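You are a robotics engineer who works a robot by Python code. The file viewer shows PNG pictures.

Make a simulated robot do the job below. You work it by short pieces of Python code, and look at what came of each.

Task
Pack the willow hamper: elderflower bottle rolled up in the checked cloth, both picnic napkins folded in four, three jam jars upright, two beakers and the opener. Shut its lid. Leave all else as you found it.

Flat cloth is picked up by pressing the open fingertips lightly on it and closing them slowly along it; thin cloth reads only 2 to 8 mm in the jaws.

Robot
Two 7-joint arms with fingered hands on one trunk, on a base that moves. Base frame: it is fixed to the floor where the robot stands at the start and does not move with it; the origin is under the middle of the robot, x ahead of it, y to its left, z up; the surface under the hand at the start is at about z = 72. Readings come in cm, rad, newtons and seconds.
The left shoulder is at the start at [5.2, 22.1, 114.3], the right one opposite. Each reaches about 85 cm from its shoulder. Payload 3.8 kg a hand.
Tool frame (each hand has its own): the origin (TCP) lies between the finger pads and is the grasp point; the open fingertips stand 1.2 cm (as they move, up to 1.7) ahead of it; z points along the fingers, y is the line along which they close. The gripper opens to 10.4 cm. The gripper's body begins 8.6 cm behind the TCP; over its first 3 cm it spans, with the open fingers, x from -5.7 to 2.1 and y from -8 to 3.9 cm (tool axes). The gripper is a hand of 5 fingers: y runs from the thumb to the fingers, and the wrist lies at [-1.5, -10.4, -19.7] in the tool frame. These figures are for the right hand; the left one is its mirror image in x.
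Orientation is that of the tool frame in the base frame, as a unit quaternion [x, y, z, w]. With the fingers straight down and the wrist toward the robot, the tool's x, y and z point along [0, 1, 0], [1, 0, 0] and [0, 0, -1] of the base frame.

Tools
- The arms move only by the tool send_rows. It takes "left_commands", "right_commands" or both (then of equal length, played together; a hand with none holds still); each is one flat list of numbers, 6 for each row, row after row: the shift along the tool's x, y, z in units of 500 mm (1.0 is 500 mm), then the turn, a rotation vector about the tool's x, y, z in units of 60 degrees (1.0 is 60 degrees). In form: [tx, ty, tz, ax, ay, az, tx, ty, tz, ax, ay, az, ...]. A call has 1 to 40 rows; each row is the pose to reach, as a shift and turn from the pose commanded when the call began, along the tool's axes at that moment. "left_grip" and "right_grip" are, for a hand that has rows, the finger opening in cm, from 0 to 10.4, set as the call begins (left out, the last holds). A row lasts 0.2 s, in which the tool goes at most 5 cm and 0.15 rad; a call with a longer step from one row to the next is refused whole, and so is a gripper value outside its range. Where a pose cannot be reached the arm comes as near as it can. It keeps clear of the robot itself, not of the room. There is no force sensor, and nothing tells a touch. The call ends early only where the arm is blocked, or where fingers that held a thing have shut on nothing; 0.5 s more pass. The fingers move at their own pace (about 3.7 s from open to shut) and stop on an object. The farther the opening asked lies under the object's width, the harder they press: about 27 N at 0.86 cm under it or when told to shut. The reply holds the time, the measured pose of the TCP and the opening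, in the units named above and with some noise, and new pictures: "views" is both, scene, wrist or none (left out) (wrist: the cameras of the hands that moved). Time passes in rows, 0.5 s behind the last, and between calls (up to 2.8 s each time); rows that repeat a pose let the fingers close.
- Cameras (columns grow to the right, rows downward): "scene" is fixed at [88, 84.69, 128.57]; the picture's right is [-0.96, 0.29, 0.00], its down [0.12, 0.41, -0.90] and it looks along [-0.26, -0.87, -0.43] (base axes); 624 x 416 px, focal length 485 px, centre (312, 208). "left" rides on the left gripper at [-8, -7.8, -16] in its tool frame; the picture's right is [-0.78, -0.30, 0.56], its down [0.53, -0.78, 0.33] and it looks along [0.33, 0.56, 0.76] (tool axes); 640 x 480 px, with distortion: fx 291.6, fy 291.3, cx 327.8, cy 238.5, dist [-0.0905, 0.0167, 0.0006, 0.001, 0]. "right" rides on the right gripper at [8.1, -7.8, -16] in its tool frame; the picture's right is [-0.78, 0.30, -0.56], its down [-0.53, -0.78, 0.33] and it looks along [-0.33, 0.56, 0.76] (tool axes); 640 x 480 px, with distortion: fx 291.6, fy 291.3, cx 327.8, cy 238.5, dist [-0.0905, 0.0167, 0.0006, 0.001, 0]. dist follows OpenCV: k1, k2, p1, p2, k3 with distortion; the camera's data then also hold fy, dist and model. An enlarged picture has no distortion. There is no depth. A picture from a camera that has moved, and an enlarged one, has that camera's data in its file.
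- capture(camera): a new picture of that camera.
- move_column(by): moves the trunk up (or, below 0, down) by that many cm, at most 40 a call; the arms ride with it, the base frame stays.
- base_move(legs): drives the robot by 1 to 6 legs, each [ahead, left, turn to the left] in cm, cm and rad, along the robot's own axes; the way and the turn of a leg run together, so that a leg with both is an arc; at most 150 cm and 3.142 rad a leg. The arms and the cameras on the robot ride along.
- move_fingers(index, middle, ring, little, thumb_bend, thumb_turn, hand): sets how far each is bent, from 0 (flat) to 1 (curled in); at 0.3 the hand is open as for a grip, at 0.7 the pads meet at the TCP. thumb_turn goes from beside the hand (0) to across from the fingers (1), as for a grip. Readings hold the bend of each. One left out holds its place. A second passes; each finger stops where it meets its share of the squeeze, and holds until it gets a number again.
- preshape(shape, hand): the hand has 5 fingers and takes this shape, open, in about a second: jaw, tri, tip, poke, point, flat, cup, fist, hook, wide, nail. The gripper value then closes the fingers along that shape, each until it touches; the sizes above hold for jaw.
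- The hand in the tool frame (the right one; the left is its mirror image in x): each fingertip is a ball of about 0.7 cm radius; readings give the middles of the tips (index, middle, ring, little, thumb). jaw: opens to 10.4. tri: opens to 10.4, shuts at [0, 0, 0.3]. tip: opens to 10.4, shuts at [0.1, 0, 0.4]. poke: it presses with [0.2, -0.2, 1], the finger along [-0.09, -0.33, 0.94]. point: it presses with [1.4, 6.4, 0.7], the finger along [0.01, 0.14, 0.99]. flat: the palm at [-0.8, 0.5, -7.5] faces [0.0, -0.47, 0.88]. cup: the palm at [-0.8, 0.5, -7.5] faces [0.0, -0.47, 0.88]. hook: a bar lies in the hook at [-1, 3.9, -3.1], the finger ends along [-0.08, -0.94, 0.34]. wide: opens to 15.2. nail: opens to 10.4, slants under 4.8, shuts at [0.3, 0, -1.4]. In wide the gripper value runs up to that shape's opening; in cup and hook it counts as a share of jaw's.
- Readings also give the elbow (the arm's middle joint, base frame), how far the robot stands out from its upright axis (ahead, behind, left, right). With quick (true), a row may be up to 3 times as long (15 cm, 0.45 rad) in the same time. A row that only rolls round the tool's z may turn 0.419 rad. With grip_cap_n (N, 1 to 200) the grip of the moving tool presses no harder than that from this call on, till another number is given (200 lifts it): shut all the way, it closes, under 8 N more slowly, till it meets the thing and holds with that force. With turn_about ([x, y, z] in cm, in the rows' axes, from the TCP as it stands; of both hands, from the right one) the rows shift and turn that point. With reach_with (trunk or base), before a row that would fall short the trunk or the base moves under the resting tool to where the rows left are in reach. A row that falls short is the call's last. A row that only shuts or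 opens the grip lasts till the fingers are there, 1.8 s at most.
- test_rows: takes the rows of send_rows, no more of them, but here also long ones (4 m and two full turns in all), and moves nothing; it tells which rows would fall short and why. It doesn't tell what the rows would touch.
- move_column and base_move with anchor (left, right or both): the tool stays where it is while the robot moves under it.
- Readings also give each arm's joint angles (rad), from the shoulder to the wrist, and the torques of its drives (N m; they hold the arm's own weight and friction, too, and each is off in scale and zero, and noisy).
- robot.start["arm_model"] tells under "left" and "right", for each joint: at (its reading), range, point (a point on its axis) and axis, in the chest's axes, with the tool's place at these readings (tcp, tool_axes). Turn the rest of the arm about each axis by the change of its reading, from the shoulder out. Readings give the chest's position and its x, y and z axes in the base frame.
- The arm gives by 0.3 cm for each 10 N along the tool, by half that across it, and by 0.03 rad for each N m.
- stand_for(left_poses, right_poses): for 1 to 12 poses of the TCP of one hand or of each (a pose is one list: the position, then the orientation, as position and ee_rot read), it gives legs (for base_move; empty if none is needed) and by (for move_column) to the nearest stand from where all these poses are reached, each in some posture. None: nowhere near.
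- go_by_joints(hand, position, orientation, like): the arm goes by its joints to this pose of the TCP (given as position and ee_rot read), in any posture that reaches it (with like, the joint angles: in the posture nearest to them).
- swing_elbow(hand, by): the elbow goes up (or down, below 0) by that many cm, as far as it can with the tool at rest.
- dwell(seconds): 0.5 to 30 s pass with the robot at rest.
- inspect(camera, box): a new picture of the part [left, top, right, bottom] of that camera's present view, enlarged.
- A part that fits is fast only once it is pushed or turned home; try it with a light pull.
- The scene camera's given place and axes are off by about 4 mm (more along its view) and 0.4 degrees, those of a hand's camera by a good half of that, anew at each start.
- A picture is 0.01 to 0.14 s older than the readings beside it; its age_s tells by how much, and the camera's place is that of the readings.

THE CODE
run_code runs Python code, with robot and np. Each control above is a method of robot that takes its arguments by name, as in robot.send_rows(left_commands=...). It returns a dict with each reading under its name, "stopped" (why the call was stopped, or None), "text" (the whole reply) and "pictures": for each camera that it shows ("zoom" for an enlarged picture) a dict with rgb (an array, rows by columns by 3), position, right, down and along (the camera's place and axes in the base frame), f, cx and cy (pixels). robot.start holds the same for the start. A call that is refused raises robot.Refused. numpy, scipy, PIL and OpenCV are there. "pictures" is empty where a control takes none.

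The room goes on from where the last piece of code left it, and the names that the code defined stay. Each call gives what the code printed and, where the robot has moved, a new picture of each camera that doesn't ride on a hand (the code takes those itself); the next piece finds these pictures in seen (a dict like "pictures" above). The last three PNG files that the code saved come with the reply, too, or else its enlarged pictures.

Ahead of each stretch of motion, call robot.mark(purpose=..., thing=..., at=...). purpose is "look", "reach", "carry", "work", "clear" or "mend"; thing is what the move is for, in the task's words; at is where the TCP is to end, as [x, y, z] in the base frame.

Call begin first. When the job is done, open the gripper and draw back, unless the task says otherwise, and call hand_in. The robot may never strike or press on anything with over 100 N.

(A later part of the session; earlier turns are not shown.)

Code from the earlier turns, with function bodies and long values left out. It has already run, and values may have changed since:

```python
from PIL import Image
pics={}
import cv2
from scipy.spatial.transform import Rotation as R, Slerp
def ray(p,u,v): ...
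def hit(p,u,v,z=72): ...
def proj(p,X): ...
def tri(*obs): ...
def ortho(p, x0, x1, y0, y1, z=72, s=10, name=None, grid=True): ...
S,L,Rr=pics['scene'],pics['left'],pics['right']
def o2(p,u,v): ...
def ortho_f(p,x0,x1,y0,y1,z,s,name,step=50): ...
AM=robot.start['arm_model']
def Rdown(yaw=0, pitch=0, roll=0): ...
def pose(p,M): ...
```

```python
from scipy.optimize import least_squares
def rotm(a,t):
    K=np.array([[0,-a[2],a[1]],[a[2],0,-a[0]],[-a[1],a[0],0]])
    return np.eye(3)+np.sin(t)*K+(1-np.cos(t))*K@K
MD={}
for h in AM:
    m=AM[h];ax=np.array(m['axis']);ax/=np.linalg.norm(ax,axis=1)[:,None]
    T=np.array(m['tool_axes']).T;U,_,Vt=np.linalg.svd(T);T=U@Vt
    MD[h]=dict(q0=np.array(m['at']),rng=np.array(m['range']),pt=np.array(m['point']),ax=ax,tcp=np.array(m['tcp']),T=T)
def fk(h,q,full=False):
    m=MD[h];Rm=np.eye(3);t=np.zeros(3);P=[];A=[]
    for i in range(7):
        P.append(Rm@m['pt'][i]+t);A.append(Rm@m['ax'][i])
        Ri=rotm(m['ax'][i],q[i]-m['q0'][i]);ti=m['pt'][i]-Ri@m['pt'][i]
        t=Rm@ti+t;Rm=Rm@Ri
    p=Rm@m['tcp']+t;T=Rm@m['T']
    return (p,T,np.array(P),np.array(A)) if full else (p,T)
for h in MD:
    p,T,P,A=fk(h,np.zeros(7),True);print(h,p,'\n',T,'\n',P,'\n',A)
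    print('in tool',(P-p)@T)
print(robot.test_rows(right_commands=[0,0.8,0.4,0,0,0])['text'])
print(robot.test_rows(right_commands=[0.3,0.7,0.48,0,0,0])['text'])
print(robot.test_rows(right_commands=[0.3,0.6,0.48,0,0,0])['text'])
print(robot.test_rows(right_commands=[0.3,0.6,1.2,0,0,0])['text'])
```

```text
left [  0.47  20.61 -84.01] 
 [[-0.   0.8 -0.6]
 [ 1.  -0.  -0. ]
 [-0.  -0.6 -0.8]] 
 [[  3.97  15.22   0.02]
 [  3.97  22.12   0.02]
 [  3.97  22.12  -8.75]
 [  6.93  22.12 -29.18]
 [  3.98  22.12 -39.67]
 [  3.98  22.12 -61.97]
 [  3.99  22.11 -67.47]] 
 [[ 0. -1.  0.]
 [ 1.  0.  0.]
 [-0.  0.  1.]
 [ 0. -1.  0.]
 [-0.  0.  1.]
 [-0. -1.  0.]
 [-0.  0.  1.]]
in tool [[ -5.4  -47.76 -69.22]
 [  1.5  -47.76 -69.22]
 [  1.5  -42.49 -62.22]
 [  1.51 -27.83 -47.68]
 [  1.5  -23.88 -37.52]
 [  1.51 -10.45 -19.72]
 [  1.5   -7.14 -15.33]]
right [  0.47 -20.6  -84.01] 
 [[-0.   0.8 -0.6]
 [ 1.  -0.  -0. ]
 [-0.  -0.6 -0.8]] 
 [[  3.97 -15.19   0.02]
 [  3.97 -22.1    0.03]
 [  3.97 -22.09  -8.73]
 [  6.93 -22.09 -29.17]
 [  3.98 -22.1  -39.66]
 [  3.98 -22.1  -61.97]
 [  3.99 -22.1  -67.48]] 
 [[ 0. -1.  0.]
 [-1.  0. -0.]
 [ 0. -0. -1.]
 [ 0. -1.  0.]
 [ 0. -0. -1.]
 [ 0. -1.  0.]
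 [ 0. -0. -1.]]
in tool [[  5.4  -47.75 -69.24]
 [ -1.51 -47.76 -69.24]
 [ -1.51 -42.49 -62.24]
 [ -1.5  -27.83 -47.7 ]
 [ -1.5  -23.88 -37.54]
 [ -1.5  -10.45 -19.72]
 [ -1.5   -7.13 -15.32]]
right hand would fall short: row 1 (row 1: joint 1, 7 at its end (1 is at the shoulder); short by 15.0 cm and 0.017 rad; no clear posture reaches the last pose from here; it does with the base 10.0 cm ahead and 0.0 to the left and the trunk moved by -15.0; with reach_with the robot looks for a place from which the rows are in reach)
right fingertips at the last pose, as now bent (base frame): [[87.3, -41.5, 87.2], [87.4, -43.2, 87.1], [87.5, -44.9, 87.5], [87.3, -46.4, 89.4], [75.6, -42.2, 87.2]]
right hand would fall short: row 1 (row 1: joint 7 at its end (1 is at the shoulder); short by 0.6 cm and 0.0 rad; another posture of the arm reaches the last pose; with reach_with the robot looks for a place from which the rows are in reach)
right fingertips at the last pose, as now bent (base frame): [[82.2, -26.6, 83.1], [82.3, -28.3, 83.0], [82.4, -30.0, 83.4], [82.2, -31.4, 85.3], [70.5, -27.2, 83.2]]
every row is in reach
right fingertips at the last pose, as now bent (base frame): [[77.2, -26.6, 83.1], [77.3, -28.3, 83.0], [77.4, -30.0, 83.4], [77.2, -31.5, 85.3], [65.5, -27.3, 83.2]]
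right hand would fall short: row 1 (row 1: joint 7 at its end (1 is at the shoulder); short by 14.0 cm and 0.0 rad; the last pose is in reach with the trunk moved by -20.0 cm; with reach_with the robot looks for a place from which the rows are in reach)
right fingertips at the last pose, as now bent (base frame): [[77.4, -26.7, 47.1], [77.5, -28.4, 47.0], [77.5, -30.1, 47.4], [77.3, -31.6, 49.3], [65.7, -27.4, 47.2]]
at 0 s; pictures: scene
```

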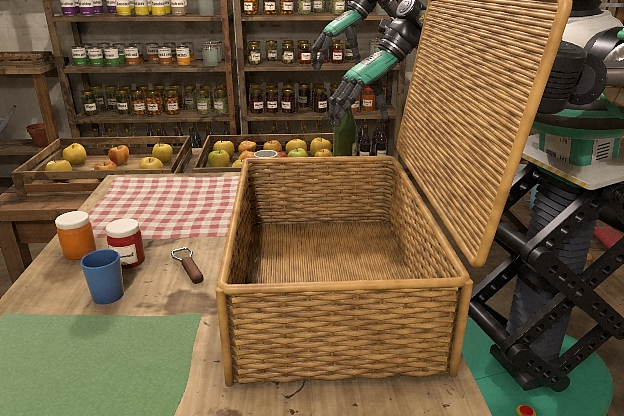

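```python
zl=robot.inspect(camera='left',box=[345,150,545,345])['pictures']['zoom']
zr=robot.inspect(camera='right',box=[0,60,200,215])['pictures']['zoom']
for n,z in [('a.png',zl),('b.png',zr)]:
    im=Image.fromarray(z['rgb']);im.resize((im.width*2,im.height*2),Image.LANCZOS).save(n)
O=np.array([36.3,-27.2]);TH=np.radians(-12.7)
EA=np.array([np.cos(TH),np.sin(TH)]);EB=np.array([-np.sin(TH),np.cos(TH)])
def toT(P):
    P=np.array(P,float);d=P[...,:2]-O
    return np.concatenate([np.stack([d@EA,d@EB],-1),P[...,2:]],-1)
def frT(P):
    P=np.array(P,float)
    return np.concatenate([O+P[...,:1]*EA+P[...,1:2]*EB,P[...,2:]],-1)
def h2(p,u,v,z): return toT(hit(*o2(p,u,v),z))
print('bench NL',h2(Rr,190,645,72),'FL',h2(Rr,752,178,72),'NR',h2(Rr,655,958,72),'right edge',h2(Rr,785,730,72),h2(Rr,700,915,72))
print('bench FL tri',toT(tri(o2(Rr,752,178),o2(S,0,418))[0]))
print('tray far',h2(Rr,803,198,78),h2(Rr,914,338,78))
print('table',h2(Rr,157,613,82.3),h2(Rr,693,193,82.3),h2(L,665,805,82.3),h2(L,1278,730,82.3),h2(L,342,355,82.3),h2(S,216,350,82.3),h2(S,0,600,82.3),h2(S,980,830,82.3))
print('left tray',[h2(L,u,v,78) for u,v in [(312,316),(260,360),(205,540)]])
print('stripes',[h2(L,u,v,72) for u,v in [(238,418),(205,440),(170,560)]])
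```

```text
bench NL [ 0.12 -0.98 72.  ] FL [107.44  -1.97  72.  ] NR [  2.14 -46.92  72.  ] right edge [ 28.16 -51.11  72.  ] [  7.2  -49.69  72.  ]
bench FL tri [101.07  -2.14  73.9 ]
tray far [104.88 -10.9   78.  ] [104.11 -43.79  78.  ]
table [ 0.04  0.18 82.3 ] [70.07  0.14 82.3 ] [ 1.13 35.   82.3 ] [ 0.44  3.26 82.3 ] [72.62 91.08 82.3 ] [70.55 -0.96 82.3 ] [70.93 53.58 82.3 ] [ 2.1 81.1 82.3]
left tray [array([104.34, 119.97,  78.  ]), array([107.11, 146.52,  78.  ]), array([ 59.1 , 151.13,  78.  ])]
stripes [array([104.66, 171.74,  72.  ]), array([109.16, 197.3 ,  72.  ]), array([ 69.97, 198.05,  72.  ])]
at 0 s; pictures: a.png, b.png
```

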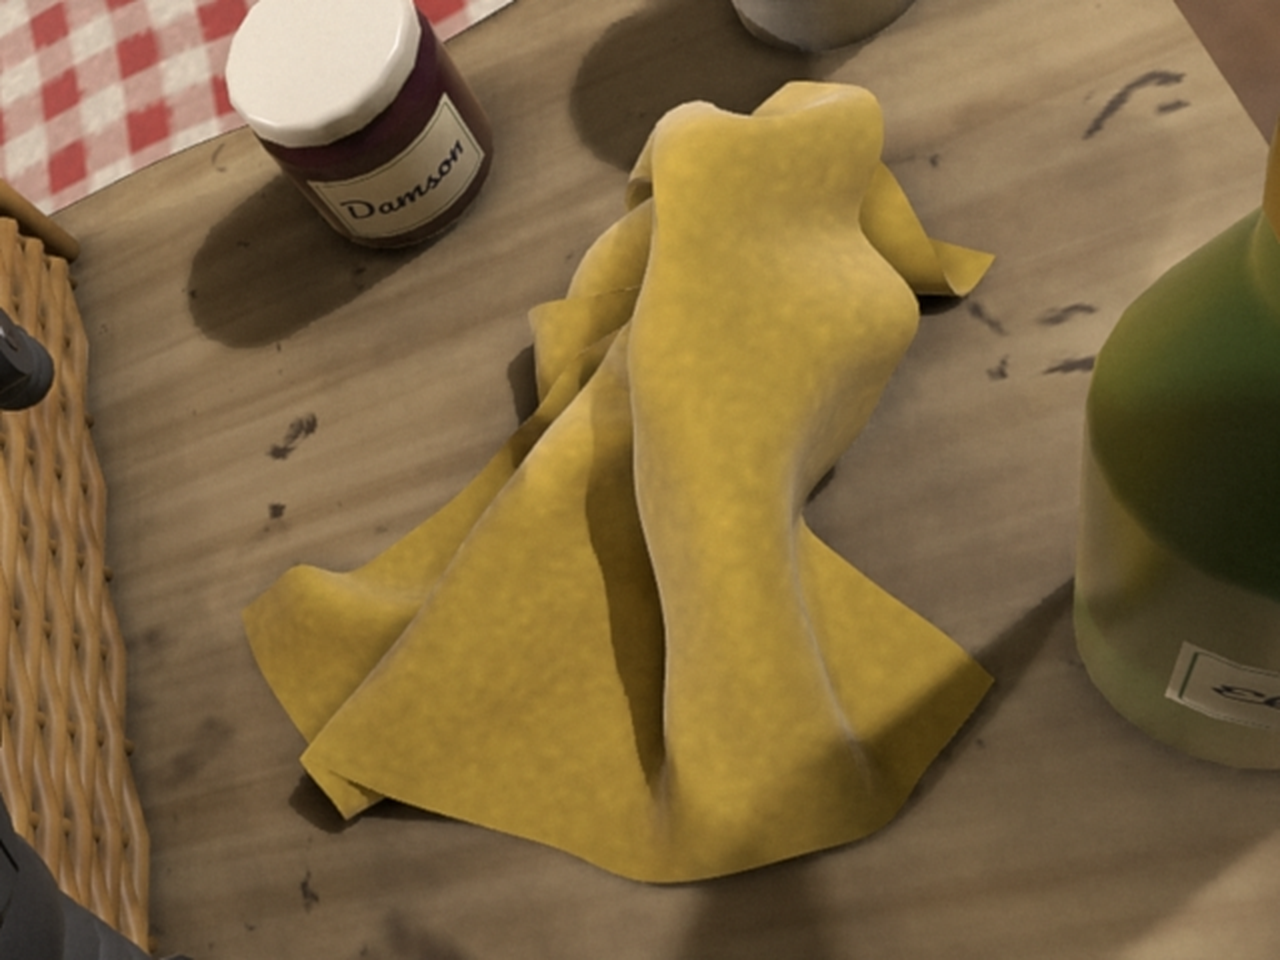

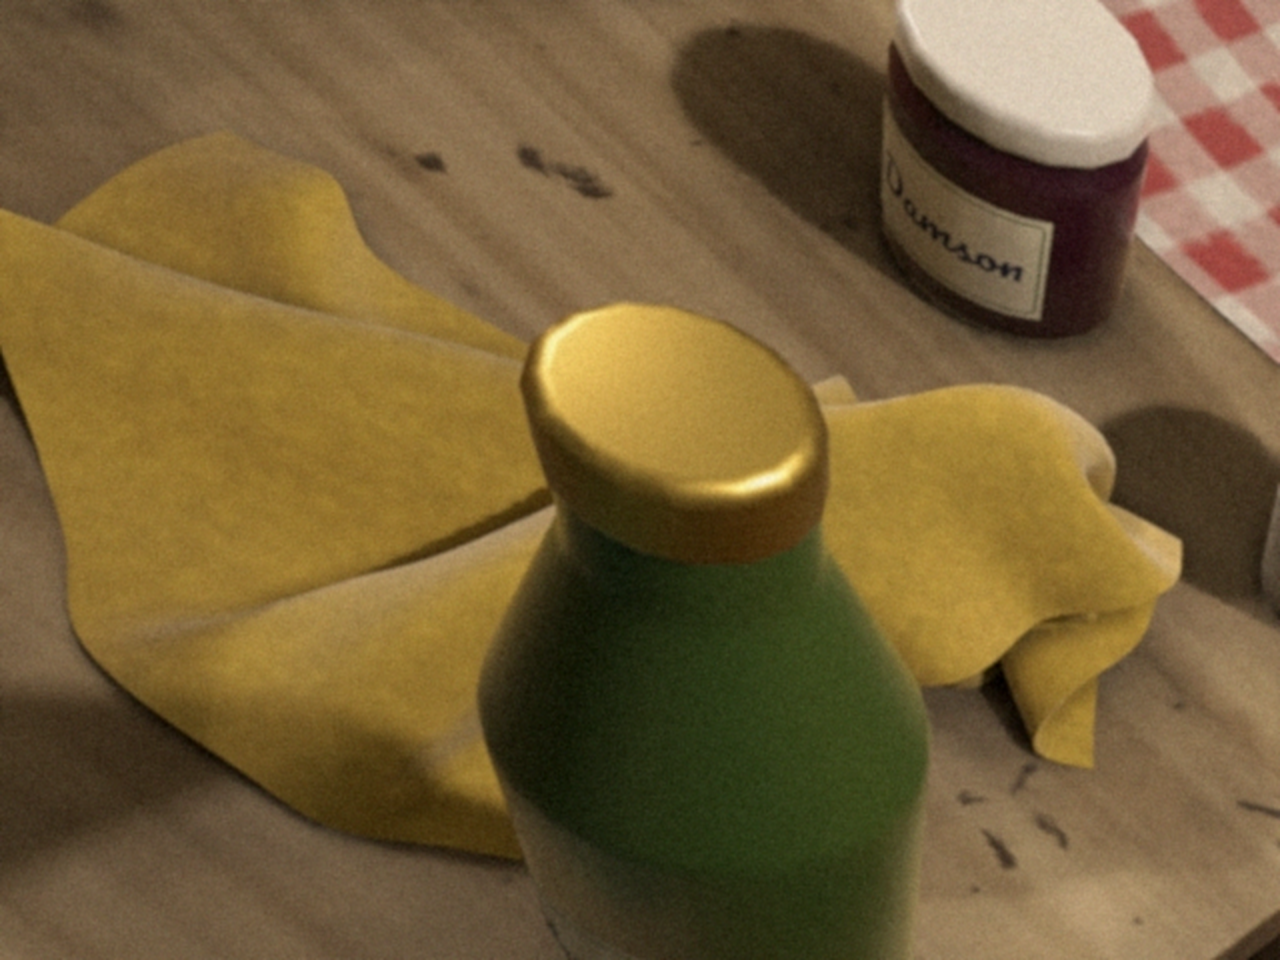

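```python
def hitplane(p,u,v,axis,val):
    o,d=ray(p,u,v);oT=toT(o);dT=toT(o+d)-oT
    return oT+dT*(val-oT[axis])/dT[axis]
print('lid left edge',[hitplane(*o2(S,u,v),1,73.3) for u,v in [(955,525),(1040,270),(1130,5)]])
print('lid right edge',[hitplane(*o2(S,u,v),1,31.5) for u,v in [(797,300),(830,150),(858,5)]])
print('hamper rim',[h2(S,u,v,97) for u,v in [(443,576),(930,560),(490,320),(785,316)]])
print('hamper feet',[h2(S,u,v,82.3) for u,v in [(459,769),(906,751)]])
print('floor things',h2(S,1215,475,0),h2(S,1070,390,0))
def circ(c,r,z,n=40):
    t=np.linspace(0,2*np.pi,n);return frT(np.stack([c[0]+r*np.cos(t),c[1]+r*np.sin(t),np.full(n,z)],1))
def draw(p,curves,name=None,k=2,col=(0,255,255)):
    im=np.array(Image.fromarray(p['rgb']).resize((p['rgb'].shape[1]*k,p['rgb'].shape[0]*k),Image.LANCZOS))
    for c in curves:
        uv=(proj(p,c)+0.5)*k-0.5
        if len(uv)==1: cv2.circle(im,tuple(int(round(x)) for x in uv[0]),4,col,1)
        else: cv2.polylines(im,[np.round(uv*8).astype(np.int32)],False,col,1,cv2.LINE_AA,3)
    if name: Image.fromarray(im).save(name)
    return im
bc=toT([45.86,-23.98,0])[:2];print(bc)
cur=[circ(bc,2.9,82.3),circ(bc,2.9,96),circ(bc,1.6,102.9)]
a=draw(L,cur)[250:700,1000:];b=draw(Rr,cur)[150:600,60:340];c=draw(S,cur)[100:550,560:840]
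Image.fromarray(np.hstack([a,b,c])).resize((1680,900)).save('a.png')
z1=robot.inspect(camera='scene',box=[474,100,624,400])
z2=robot.inspect(camera='right',box=[400,60,640,320])
```

```text
lid left edge [array([ 2.99, 73.3 , 98.44]), array([  0.76,  73.3 , 113.86]), array([ -1.16,  73.3 , 126.57])]
lid right edge [array([ 2.56, 31.5 , 98.33]), array([  0.6 ,  31.5 , 112.65]), array([ -0.72,  31.5 , 124.87])]
hamper rim [array([32.8 , 74.29, 97.  ]), array([ 4.79, 74.68, 97.  ]), array([32.45, 31.43, 97.  ]), array([ 3.84, 32.32, 97.  ])]
hamper feet [array([32.98, 74.15, 82.3 ]), array([ 4.34, 74.66, 82.3 ])]
floor things [-152.79 -101.2     0.  ] [-141.19 -160.12    0.  ]
[8.62 5.24]
at 0 s; pictures: a.png
```

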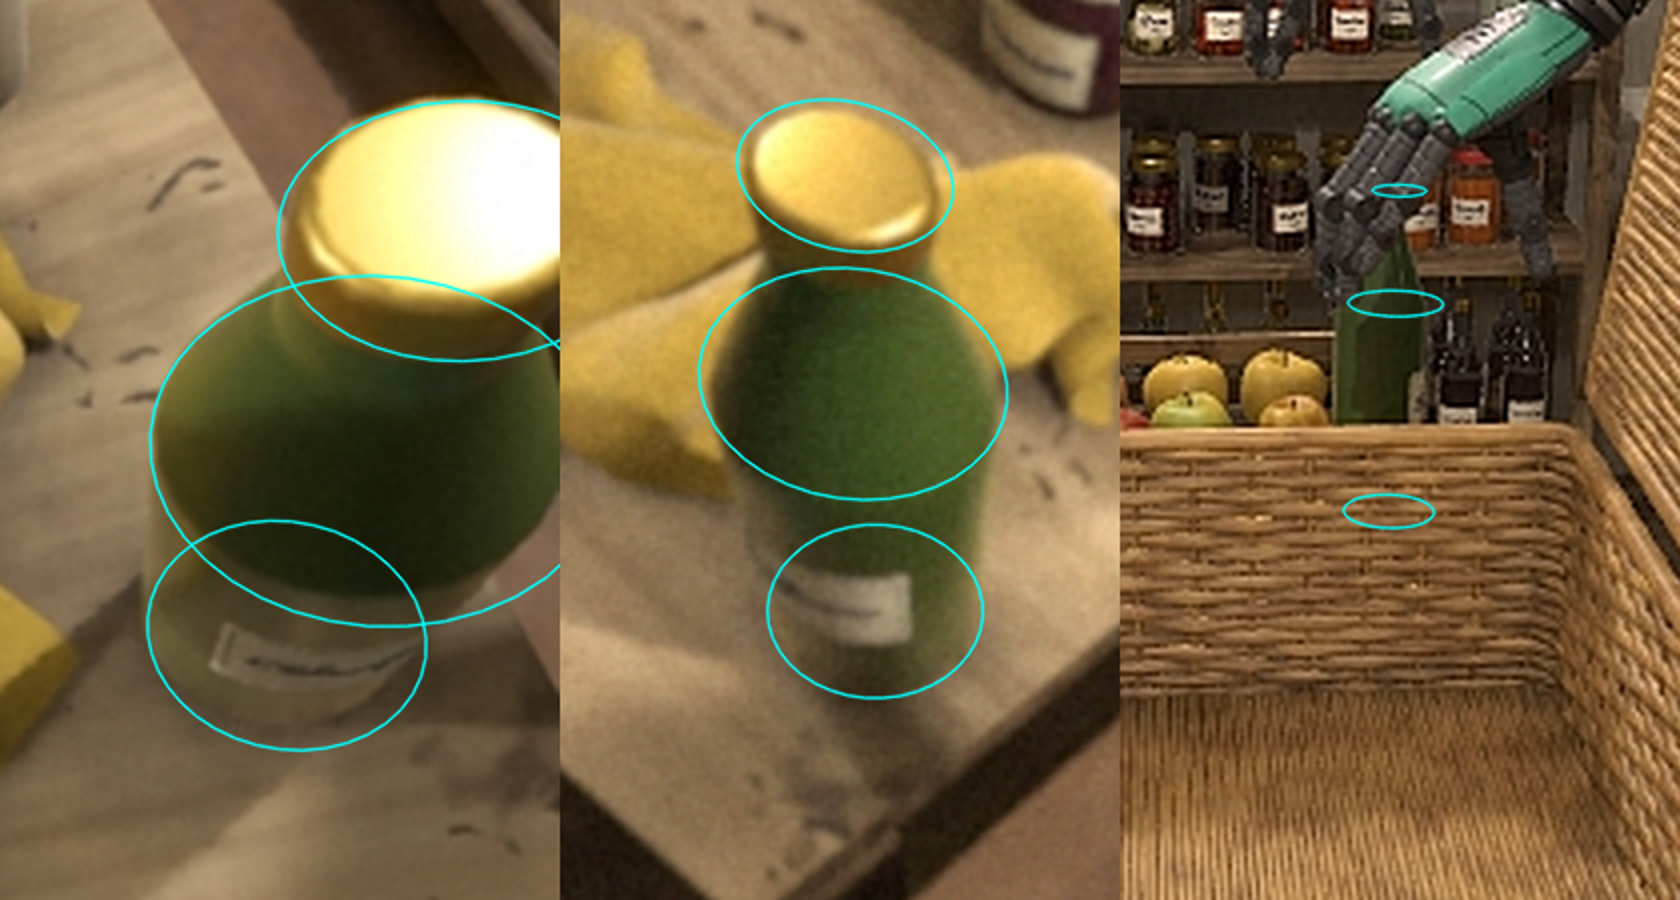

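```python
from scipy.interpolate import PchipInterpolator, CubicSpline
ST=dict(robot.start); CMD={}
def meas(h,st=None):
    st=st or ST
    return np.array(st[h+'_position'],float),R.from_quat(st[h+'_ee_rot']).as_matrix()
def upd(r,sync=()):
    for k,v in r.items():
        if k not in('pictures',): ST[k]=v
    for h in sync: CMD[h]=meas(h)
    return r
for h in('left','right'): CMD[h]=meas(h)
def RzT(): return R.from_euler('z',TH).as_matrix()
def W(pT,M): return frT(pT),RzT()@M      # table pose -> base pose
def Tp(P): return toT(P[0]),RzT().T@P[1]
def chest(st=None):
    st=st or ST
    C=np.array(st['chest axes'],float).T;U,_,Vt=np.linalg.svd(C)
    return np.array(st['chest position'],float),U@Vt
def chest_at(a,b,yaw,z,tilt=8.3):
    Rz=R.from_euler('z',np.radians(yaw)+TH).as_matrix()
    return frT([a,b,z])+Rz@[0.7,0,0],Rz@R.from_euler('y',tilt,degrees=True).as_matrix()
def ik(h,P,q0,ch=None,it=60,wn=0.0,qn=None):
    cp,C=ch or chest();p=C.T@(P[0]-cp);M=C.T@P[1];q=np.array(q0,float);rng=MD[h]['rng']
    for i in range(it):
        pp,T,Pj,A=fk(h,q,True)
        e=np.r_[(p-pp)/30,R.from_matrix(M@T.T).as_rotvec()]
        J=np.vstack([np.cross(A,pp-Pj).T/30,A.T])
        act=np.ones(7)
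        for _ in range(3):
            Ja=J*act;Ji=Ja.T@np.linalg.inv(Ja@Ja.T+1e-3*np.eye(6));dq=Ji@e
            if wn and i<it-12:
                g=-(q-(rng.mean(1) if qn is None else qn))/(rng[:,1]-rng[:,0])**2*20
                dq=dq+wn*(np.eye(7)-np.linalg.pinv(Ja)@Ja)@(g*act)
            bl=((q<=rng[:,0]+1e-6)&(dq<0))|((q>=rng[:,1]-1e-6)&(dq>0))
            if not bl.any():break
            act[bl]=0
        n=np.abs(dq).max()
        if n>0.3:dq*=0.3/n
        q=np.clip(q+dq,rng[:,0],rng[:,1])
        if not wn and np.linalg.norm(e)<1e-4:break
    pp,T,Pj,A=fk(h,q,True)
    return q,np.linalg.norm(p-pp),np.linalg.norm(R.from_matrix(M@T.T).as_rotvec()),toT(Pj@C.T+cp)
def smooth_path(wps,u):
    # wps: list of (p,M); u in [0,len-1]
    n=len(wps);t=np.arange(n)
    P=np.array([w[0] for w in wps])
    pos=PchipInterpolator(t,P,axis=0)(u) if n>2 else P[0]+np.outer(u,P[1]-P[0])
    qs=[R.from_matrix(w[1]).as_quat() for w in wps]
    for i in range(1,n):
        if qs[i]@qs[i-1]<0: qs[i]=-qs[i]
    if n>2:
        q=PchipInterpolator(t,np.array(qs),axis=0)(u);rot=R.from_quat(q)
    else: rot=Slerp(t,R.from_quat(qs))(u)
    return pos,rot
def plan(paths,v=4.0,w=0.13,vend=None,ease=True):
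    # paths: {hand:[(p,M),...]} base frame, without the start; v may be a list per segment
    full={h:[CMD[h]]+list(p) for h,p in paths.items()}
    n=len(next(iter(full.values())));u=np.linspace(0,n-1,200*(n-1)+1)
    vs=np.array(v,float)*np.ones(n-1);seg=np.minimum((u[:-1]+1e-9).astype(int),n-2)
    dt=np.zeros(len(u)-1)
    for h in full:
        pos,rot=smooth_path(full[h],u)
        d=np.linalg.norm(np.diff(pos,axis=0),axis=1)/vs[seg];a=(rot[:-1].inv()*rot[1:]).magnitude()/w
        dt=np.maximum(dt,np.maximum(d,a))
    s=np.r_[0,np.cumsum(dt+1e-9)];Tt=s[-1]
    ra=min(1.5,Tt/2) if ease else 0   # ramp
    N=max(1,int(np.ceil(Tt+ra)));tt=np.arange(1,N+1)/N*(Tt+ra)
    if ra>0:
        ss=np.where(tt<ra,tt**2/(2*ra),np.where(tt>Tt,Tt-(Tt+ra-tt)**2/(2*ra),tt-ra/2))
    else: ss=tt
    uu=np.interp(ss,s,u);uu[-1]=n-1
    out={}
    for h in full:
        pos,rot=smooth_path(full[h],uu);out[h]=list(zip(pos,rot.as_matrix()))
    return out
def rows_of(h,poses):
    p0,M0=CMD[h];o=[]
    for p,M in poses:
        o+=list(M0.T@(p-p0)/50)+list(R.from_matrix(M0.T@M).as_rotvec()/np.radians(60))
    return [float(x) for x in o]
def test(pl):
    n=len(next(iter(pl.values())));idx=np.unique(np.round(np.linspace(0,n-1,min(n,40))).astype(int))
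    r=robot.test_rows(**{h+'_commands':rows_of(h,[pl[h][i] for i in idx]) for h in pl})
    print(n,'rows:',' | '.join(l for l in r['text'].split('\n') if 'fingertips' not in l))
def show(hs=('left','right')):
    for h in hs:
        p,M=Tp(meas(h));c=Tp(CMD[h])
        print(h,'T',p,'err',p-c[0],'%.3f'%R.from_matrix(M@c[1].T).magnitude(),'grip',ST[h+'_grip_width'],'bend',ST[h+'_bend'],'q',np.array(ST[h+'_joint angles']),'elb',toT(ST[h+'_elbow']))
PICS={}
def run(pl,grip={},hold=0,views=None,quiet=False,**kw):
    pl={h:list(p)+[p[-1]]*hold for h,p in pl.items()}
    n=len(next(iter(pl.values())));r=None
    k=int(np.ceil(n/40));cuts=np.round(np.linspace(0,n,k+1)).astype(int)
    for i0,i1 in zip(cuts[:-1],cuts[1:]):
        a={h+'_commands':rows_of(h,pl[h][i0:i1]) for h in pl}
        if i0==0: a.update({h+'_grip':float(g) for h,g in grip.items()})
        if views and i1==n:a['views']=views
        r=upd(robot.send_rows(**a,**kw))
        PICS.update(r['pictures'])
        for h in pl: CMD[h]=pl[h][i1-1]
        if r['stopped']:
            print('STOPPED',r['stopped']);
            for h in pl: CMD[h]=meas(h)
            break
    if not quiet: show(list(pl))
    return r
def mark(purpose,thing,P): robot.mark(purpose=purpose,thing=thing,at=[float(x) for x in P])
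def cap(c,name=None,k=2):
    r=robot.capture(camera=c);p=r['pictures'][c];PICS[c]=p
    if name: Image.fromarray(p['rgb']).resize((p['rgb'].shape[1]*k,p['rgb'].shape[0]*k),Image.LANCZOS).save(name)
    return p
def Rside(yaw,pitch=0):
    # right hand: tool x up, tool z at yaw (deg)
    z=np.array([np.cos(np.radians(yaw)),np.sin(np.radians(yaw)),0]);x=np.array([0,0,1.]);return np.stack([x,np.cross(z,x),z],1)
def simpath(h,poses,q=None,ch=None,every=3):
    q=np.array(ST[h+'_joint angles']) if q is None else q
    for i,P in enumerate(poses):
        q,e,a,J=ik(h,P,q,ch)
        if i%every==0 or i==len(poses)-1 or e>0.3: print(i,q,'%.1f %.2f'%(e,a),'elb',J[3],'wr',J[5])
    return q
for yaw in [45,60,75,90]:
    M=Rside(yaw);g=np.array([8.5,5.24,91.7]);pre=g-11*M[:,2]
    for q0 in [ST['right_joint angles'],[0,0.6,0,1.8,0,-0.3,0],[0,0.6,0,1.8,1.5,-0.3,0]]:
        q,e,a,J=ik('right',W(g,M),q0,wn=0.3);print(yaw,q,round(e,2),J[3],J[5])
M=Rside(60);g=np.array([8.5,5.24,91.7]);pre=g-11*M[:,2]
pl=plan({'right':[W(pre+[0,0,1],M),W(g,M)]});test(pl);simpath('right',pl['right'])
```

```text
45 [-0.46 -0.05  0.14  2.31 -2.73  0.14 -1.94] 0.0 [-45.62  -4.05  88.73] [-12.83  -1.32  90.2 ]
45 [-0.46 -0.05  0.14  2.31  0.43 -0.15  1.19] 0.0 [-45.63  -3.99  88.72] [-12.83  -1.32  90.19]
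45 [-0.46 -0.05  0.14  2.31  0.43 -0.15  1.19] 0.0 [-45.63  -3.99  88.72] [-12.83  -1.32  90.19]
60 [-0.49  0.45  0.16  2.24 -2.16  0.04 -2.09] 0.0 [-41.42 -17.61  91.65] [-10.41  -6.62  90.2 ]
60 [-0.49  0.46  0.16  2.24  0.92 -0.04  1.12] 0.0 [-41.38 -17.73  91.71] [-10.41  -6.62  90.19]
60 [-0.49  0.46  0.16  2.24  0.92 -0.04  1.12] 0.0 [-41.38 -17.73  91.71] [-10.41  -6.62  90.19]
75 [-0.4   0.47  0.27  2.11 -1.16  0.41 -3.  ] 0.0 [-38.92 -17.88  90.9 ] [ -6.69 -11.11  90.2 ]
75 [-0.54  1.05  0.1   2.11  0.85  0.29  1.59] 0.0 [-32.5  -28.22 101.43] [ -6.7  -11.11  90.19]
75 [-0.39  0.44  0.28  2.11  1.94 -0.44  0.17] 0.0 [-39.09 -17.09  90.43] [ -6.7  -11.1   90.19]
90 [-0.22  0.47  0.31  1.93 -1.13  0.81 -3.  ] 0.0 [-34.77 -17.01  89.42] [ -1.94 -14.49  90.2 ]
90 [ 0.27  1.51 -0.85  1.93  0.89  0.67  1.82] 0.0 [-22.77 -29.67 110.69] [ -1.95 -14.48  90.19]
90 [-0.25  0.54  0.28  1.93  2.11 -0.74  0.09] 0.0 [-34.6  -18.79  90.57] [ -1.95 -14.48  90.19]
18 rows: every row is in reach
0 [ 0.04  1.18  0.74  2.11 -1.82  1.65 -2.86] 0.0 0.00 elb [-24.28 -28.67 104.77] wr [ -1.85 -17.95 126.38]
3 [-0.02  0.83  0.86  2.21 -1.85  1.6  -2.77] 0.0 0.00 elb [-27.44 -24.64  96.28] wr [ -5.09 -21.37 120.25]
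6 [-0.08  0.49  0.93  2.28 -1.83  1.48 -2.72] 0.0 0.00 elb [-31.74 -18.13  89.92] wr [ -8.44 -23.31 112.61]
9 [-0.13  0.14  0.95  2.31 -1.78  1.32 -2.74] 0.0 0.00 elb [-36.05  -9.57  86.4 ] wr [-11.67 -22.95 104.05]
12 [-0.17 -0.21  0.92  2.29 -1.69  1.17 -2.83] 0.0 0.00 elb [-39.38   0.17  86.17] wr [-14.6  -19.62  95.05]
15 [-0.28 -0.4   0.61  2.3  -1.74  0.91 -2.95] 0.0 0.00 elb [-42.63   5.69  88.28] wr [-13.78 -10.07  90.33]
17 [-0.21 -0.4   0.51  2.24 -1.88  0.84 -2.92] 0.0 0.00 elb [-40.55   6.42  87.71] wr [-10.41  -6.62  90.2 ]
at 0 s; pictures: scene
```

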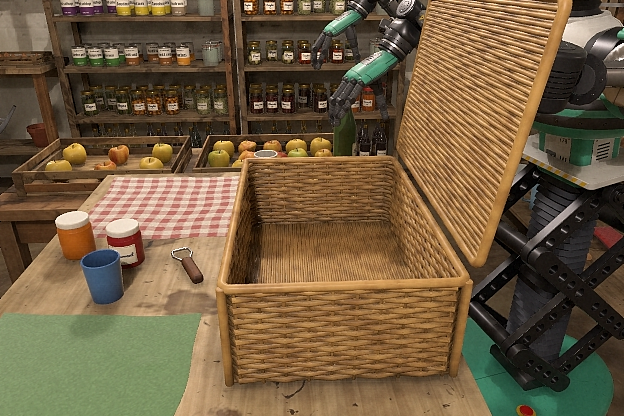

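```python
def tipsT(h,q,ch=None):
    cp,C=ch or chest();p,T,Pj,A=fk(h,q,True);p=C@p+cp;T=C@T
    return toT(p),toT(p+np.array(ST[h+'_fingertips'])@T.T),toT(Pj@C.T+cp)
M=Rside(70);g=np.array([8.5,5.24,91.7]);pre=g-11*M[:,2]+[0,0,2]
for q0 in [[-0.5,0.6,0.1,2.11,1.6,-0.44,0.3],[-0.5,0.9,0.1,2.11,1.2,-0.2,0.8]]:
    q1,e,a,J=ik('right',W(pre,M),q0);print(q1,e,J[3],J[5])
    qa=np.array(ST['right_joint angles'])
    for t in np.linspace(0,1,9):
        p,tp,J=tipsT('right',qa+(q1-qa)*t);print(p,'index',tp[0],'thumb',tp[4],'wr',J[5])
    simpath('right',[W(pre+(g-pre)*t,M) for t in np.linspace(0,1,7)],q1)
```

```text
[-0.61  0.38  0.61  2.15  2.18 -0.59  0.06] 6.902628029086158e-07 [-44.65 -17.67  93.4 ] [-11.83 -20.05  92.19]
[  8.4  -13.74 107.36] index [ 13.88 -11.8  107.13] thumb [  2.68 -15.16 107.11] wr [ -1.54 -17.52 127.04]
[  5.18  -1.4  108.93] index [ 10.62   0.66 108.95] thumb [ -0.56  -2.77 109.  ] wr [ -0.6  -18.42 122.24]
[  2.7    3.   117.62] index [  7.97   5.27 116.7 ] thumb [ -2.69   1.13 119.16] wr [ -0.33 -19.16 117.37]
[  5.2   -2.32 125.25] index [  9.4    1.31 123.51] thumb [  1.33  -6.06 127.67] wr [ -0.76 -19.74 112.53]
[ 11.49 -12.23 123.95] index [ 14.    -7.01 123.42] thumb [  9.64 -17.79 124.66] wr [ -1.84 -20.14 107.83]
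[ 16.49 -18.75 113.16] index [ 18.16 -13.79 115.68] thumb [ 15.46 -23.78 110.24] wr [ -3.56 -20.38 103.37]
[ 16.33 -17.51  99.9 ] index [ 18.87 -15.25 104.61] thumb [ 14.13 -19.28  94.71] wr [ -5.84 -20.44  99.23]
[ 11.38 -10.79  92.44] index [ 15.7  -11.69  96.22] thumb [ 7.15 -9.14 88.67] wr [ -8.62 -20.33  95.48]
[ 4.74 -5.1  93.7 ] index [10.25 -6.84 94.36] thumb [-0.73 -2.87 93.62] wr [-11.83 -20.05  92.19]
0 [-0.61  0.38  0.61  2.15  2.18 -0.59  0.06] 0.0 0.00 elb [-44.65 -17.67  93.4 ] wr [-11.83 -20.05  92.19]
3 [-0.54  0.43  0.43  2.17  2.09 -0.43  0.08] 0.0 0.00 elb [-42.71 -17.97  92.52] wr [ -9.95 -14.89  91.19]
6 [-0.44  0.5   0.23  2.16  1.99 -0.26  0.13] 0.0 0.00 elb [-39.75 -18.6   91.69] wr [-8.06 -9.72 90.19]
[-1.12  0.96  0.64  2.15  0.62  0.46  1.92] 1.0801103559047432e-06 [-39.53 -29.26 107.44] [-11.82 -20.06  92.19]
[  8.4  -13.74 107.36] index [ 13.88 -11.8  107.13] thumb [  2.68 -15.16 107.11] wr [ -1.54 -17.52 127.04]
[  6.04  -4.89 104.63] index [ 11.65  -4.24 103.26] thumb [  0.29  -4.79 105.99] wr [ -0.03 -17.34 122.2 ]
[  4.16   1.16 105.11] index [  8.44   1.35 101.18] thumb [  0.1    1.62 109.38] wr [  0.63 -17.31 117.22]
[  4.19   3.76 106.16] index [  5.19   5.11 100.59] thumb [  3.8    2.78 111.97] wr [  0.45 -17.44 112.24]
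[  5.32   3.77 105.39] index [  2.77   7.17 101.42] thumb [  8.56   0.56 109.13] wr [ -0.57 -17.72 107.41]
[  5.84   2.67 102.65] index [  2.31   7.25 103.16] thumb [  9.72  -1.64 101.52] wr [ -2.39 -18.13 102.87]
[ 5.26  1.23 99.53] index [  4.44   4.79 104.05] thumb [ 5.92 -1.8  94.5 ] wr [ -4.92 -18.68  98.74]
[ 4.64 -1.03 96.95] index [  8.08  -0.27 101.58] thumb [ 0.9  -1.11 92.39] wr [ -8.1  -19.33  95.15]
[ 4.74 -5.1  93.7 ] index [10.25 -6.84 94.36] thumb [-0.73 -2.87 93.62] wr [-11.82 -20.06  92.19]
0 [-1.12  0.96  0.64  2.15  0.62  0.46  1.92] 0.0 0.00 elb [-39.53 -29.26 107.44] wr [-11.82 -20.06  92.19]
3 [-0.82  0.94  0.38  2.17  0.68  0.31  1.75] 0.0 0.00 elb [-37.75 -28.15 102.84] wr [ -9.94 -14.89  91.19]
6 [-0.52  0.83  0.14  2.16  0.68  0.15  1.62] 0.0 0.00 elb [-36.17 -25.33  97.33] wr [-8.06 -9.72 90.19]
at 0 s; pictures: none, as the robot has not moved
```

```python
def dbottle(P):
    r=np.hypot(P[:,0]-8.6,P[:,1]-5.24)-2.7;return np.hypot(np.maximum(r,0),np.maximum(P[:,2]-103,0)).min()
for yaw,back,up in [(70,11,2),(70,14,4),(80,12,3),(80,14,5)]:
    M=Rside(yaw);pre=g-back*M[:,2]+[0,0,up]
    for q0 in [[-0.5,0.6,0.1,2.11,1.6,-0.44,0.3],[-0.5,0.2,0.5,2.11,2.2,-0.6,-0.2]]:
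        q1,e,a,J=ik('right',W(pre,M),q0)
        ds=[];zs=[];bs=[]
        for t in np.linspace(0,1,41):
            p,tp,J=tipsT('right',qa+(q1-qa)*t);ds.append(dbottle(tp));zs.append(tp[:,2].min());bs.append(tp[:,1].max())
        print(yaw,back,up,q1,'min d %.1f at %d'%(min(ds),np.argmin(ds)),'min z %.1f'%min(zs),'max b %.1f'%max(bs))
```

```text
70 11 2 [-0.61  0.38  0.61  2.15  2.18 -0.59  0.06] min d 5.2 at 6 min z 88.7 max b 5.5
70 11 2 [-0.62  0.4   0.6   2.15  2.21 -0.58  0.04] min d 5.1 at 6 min z 88.7 max b 5.6
70 14 4 [-0.65  0.39  0.72  2.16  2.24 -0.66  0.1 ] min d 5.8 at 6 min z 90.3 max b 4.9
70 14 4 [-0.67  0.41  0.72  2.16  2.26 -0.64  0.08] min d 5.7 at 6 min z 90.2 max b 5.0
80 12 3 [-0.49  0.53  0.63  1.98  2.26 -0.8   0.08] min d 7.1 at 6 min z 88.9 max b 4.1
80 12 3 [-0.5   0.55  0.63  1.98  2.29 -0.79  0.07] min d 6.9 at 6 min z 88.8 max b 4.2
80 14 5 [-0.51  0.56  0.71  1.98  2.29 -0.84  0.13] min d 7.5 at 6 min z 90.7 max b 3.8
80 14 5 [-0.53  0.58  0.71  1.98  2.32 -0.82  0.11] min d 7.3 at 6 min z 90.6 max b 3.9
at 0 s; pictures: none, as the robot has not moved
```

```python
M=Rside(78);pre=g-12*M[:,2]+[0,0,2.5]
q1,e,a,J=ik('right',W(pre,M),[-0.5,0.6,0.1,2.11,1.6,-0.44,0.3])
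P=W(pre,M)
mark('reach','elderflower bottle',frT(g))
def gbj(h,P,like=None):
    kw={} if like is None else dict(like=[float(x) for x in like])
    r=upd(robot.go_by_joints(hand=h,position=[float(x) for x in P[0]],orientation=[float(x) for x in R.from_matrix(P[1]).as_quat()],**kw))
    if r['stopped']: print('STOPPED',r['stopped']);CMD[h]=meas(h)
    else: CMD[h]=P
    show([h]);return r
r=gbj('right',P,q1);print(r['text'])
p=cap('right');p2=cap('left')
cur=[circ(bc,2.7,82.3),circ(bc,2.7,96),circ(bc,1.45,102.9)]
draw(p,cur,'a.png');draw(p2,cur,'b.png')
```

```text
right T [ 6.04 -6.51 94.21] err [ 0.03 -0.01  0.01] 0.007 grip 10.39 bend [0.3, 0.3, 0.3, 0.3, 0.3, 0.97] q [-0.51  0.5   0.64  2.01  2.25 -0.77  0.08] elb [-41.04 -19.91  93.22]
time: 5.4
left_position: [48.96, -8.8, 102.09]
left_ee_rot: [0.708, 0.706, 0.004, -0.001]
left_grip_width: 10.36
left_shape: jaw
left_bend: [0.3, 0.3, 0.3, 0.3, 0.3, 0.97]
left_fingertips: [[-0.55, 5.8, 0.24], [1.14, 5.87, 0.39], [2.74, 5.94, -0.04], [4.25, 5.65, -1.87], [-0.06, -5.89, 0.21]]
left_joint angles: [1.756, 0.19, -1.398, 1.719, 0.979, -1.689, 1.433]
left_joint torques: [15.89, 0.83, 6.97, -0.48, -0.95, 0.42, -0.34]
left_elbow: [34.3, 24.82, 116.01]
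right_position: [40.76, -34.88, 94.21]
right_ee_rot: [0.595, 0.379, 0.595, -0.384]
right_grip_width: 10.39
right_shape: jaw
right_bend: [0.3, 0.3, 0.3, 0.3, 0.3, 0.97]
right_fingertips: [[0.66, 5.77, 0.25], [-1.17, 5.87, 0.39], [-2.83, 6.04, -0.04], [-4.3, 5.71, -1.84], [-0.08, -5.9, 0.22]]
right_joint angles: [-0.511, 0.496, 0.635, 2.007, 2.246, -0.77, 0.08]
right_joint torques: [0.26, 7.95, 5.73, 7.29, 0.68, 0.42, 0.07]
right_elbow: [-8.11, -37.6, 93.22]
trunk travel left (down, up): [-22.2, 23.5]
robot x, y, heading: [0.52, 0.03, -0.0]
stands out: [57.0, 32.0, 30.0, 54.0]
chest position: [1.22, -0.02, 114.89]
chest axes: [[0.9894, 0.0, -0.145], [0.0, 1.0, 0.0001], [0.145, -0.0001, 0.9894]]
at 5 s; pictures: scene, a.png, b.png
```

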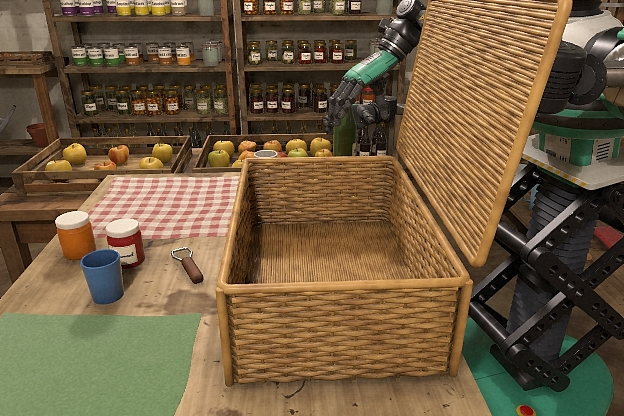

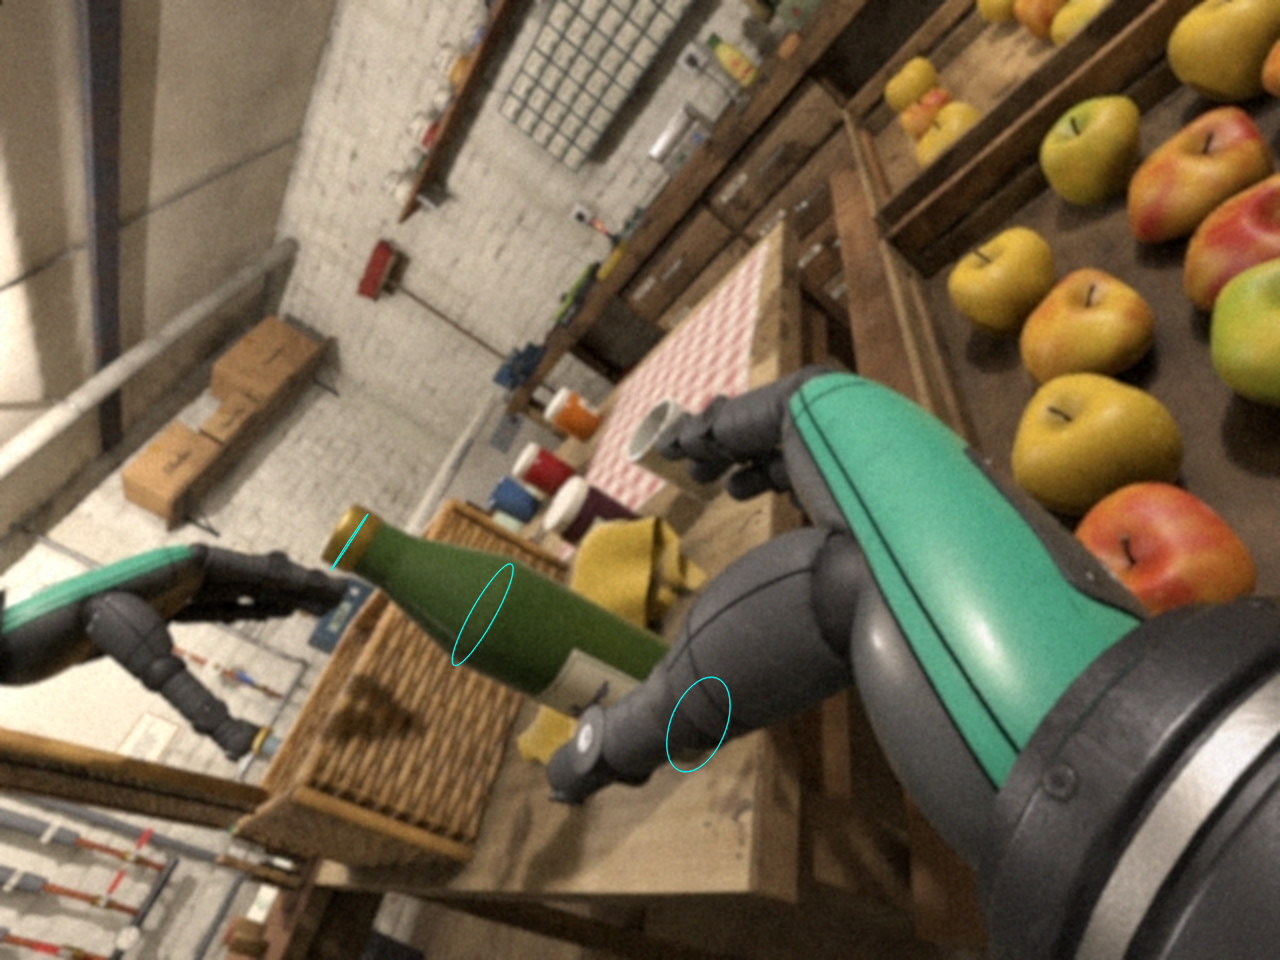

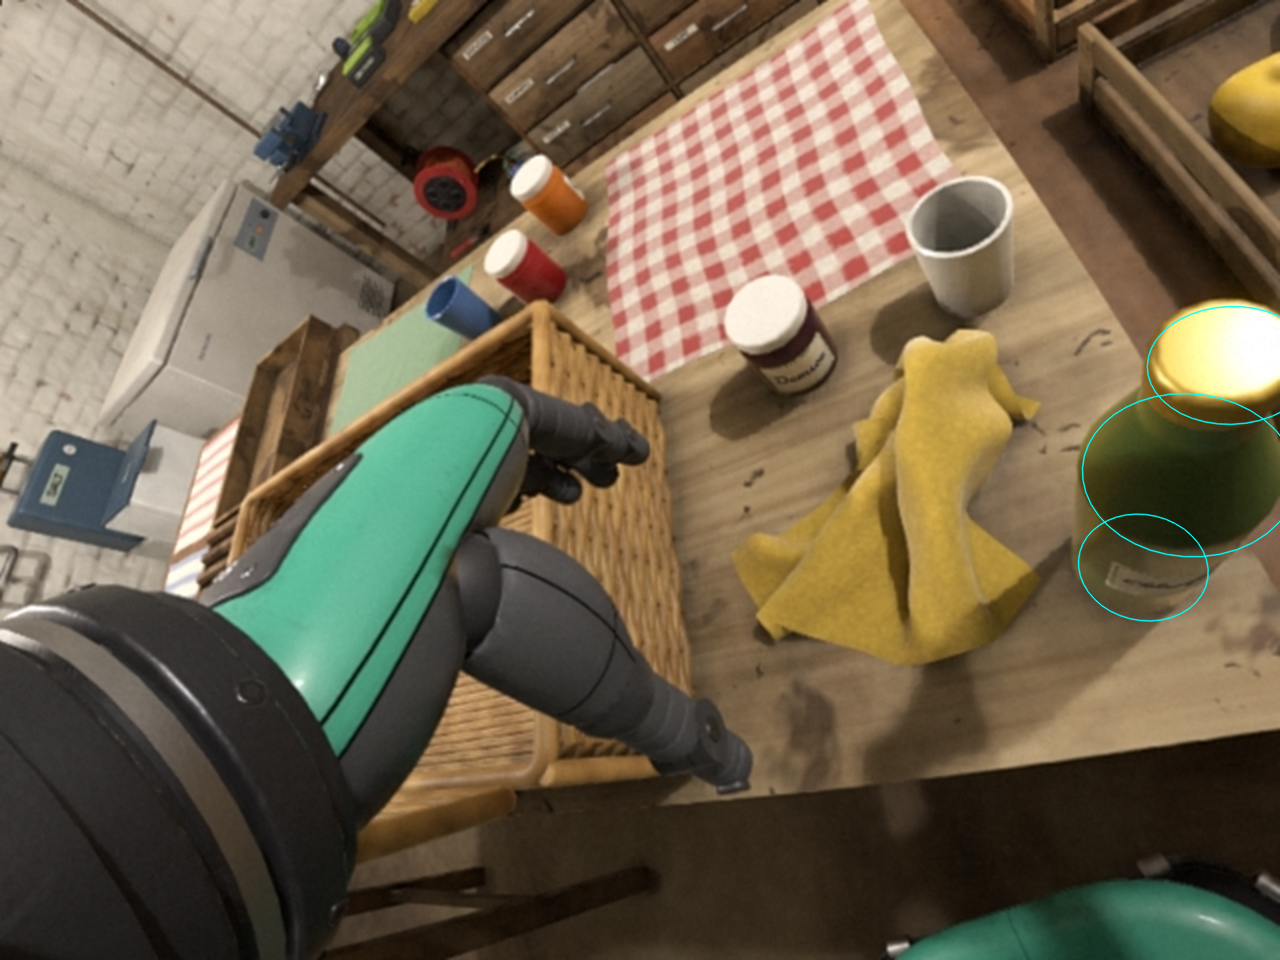

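```python
R2=PICS['right']
print('corner',toT(tri(o2(Rr,157,613),o2(R2,753,891))[0]),'far corner',toT(tri(o2(Rr,693,193),o2(R2,782,221),o2(S,216,350))[0]),'cap',toT(tri(o2(Rr,201,238),o2(R2,338,534))[0]))
g=np.array([8.6,5.4,92.0])
r=run(plan({'right':[W(g-4*M[:,2]+[0,0,0.3],M),W(g,M)]},v=[3.5,2]),grip={'right':8.6})
r=run({'right':[CMD['right']]},grip={'right':0},hold=3)
print(ST['right_fingertips'])
cap('right','a.png');cap('left','b.png')
```

```text
corner [ 0.1   0.21 82.07] far corner [70.25 -0.23 82.67] cap [  8.35   4.86 103.43]
right T [ 8.61  5.41 91.96] err [ 0.01  0.01 -0.04] 0.002 grip 8.71 bend [0.37, 0.37, 0.37, 0.4, 0.36, 0.98] q [-0.38  0.53  0.26  2.09  2.05 -0.45  0.12] elb [-37.86 -19.    91.39]
right T [ 8.63  5.4  91.98] err [ 0.03  0.   -0.02] 0.004 grip 4.36 bend [0.51, 0.5, 0.49, 0.51, 0.55, 1.0] q [-0.38  0.52  0.27  2.09  2.05 -0.45  0.12] elb [-37.85 -18.99  91.31]
[[0.61, 3.24, 0.47], [-1.12, 3.25, 0.44], [-2.77, 3.44, 0.03], [-4.28, 3.48, -1.15], [0.09, -2.87, 0.32]]
at 10 s; pictures: scene, a.png, b.png
```

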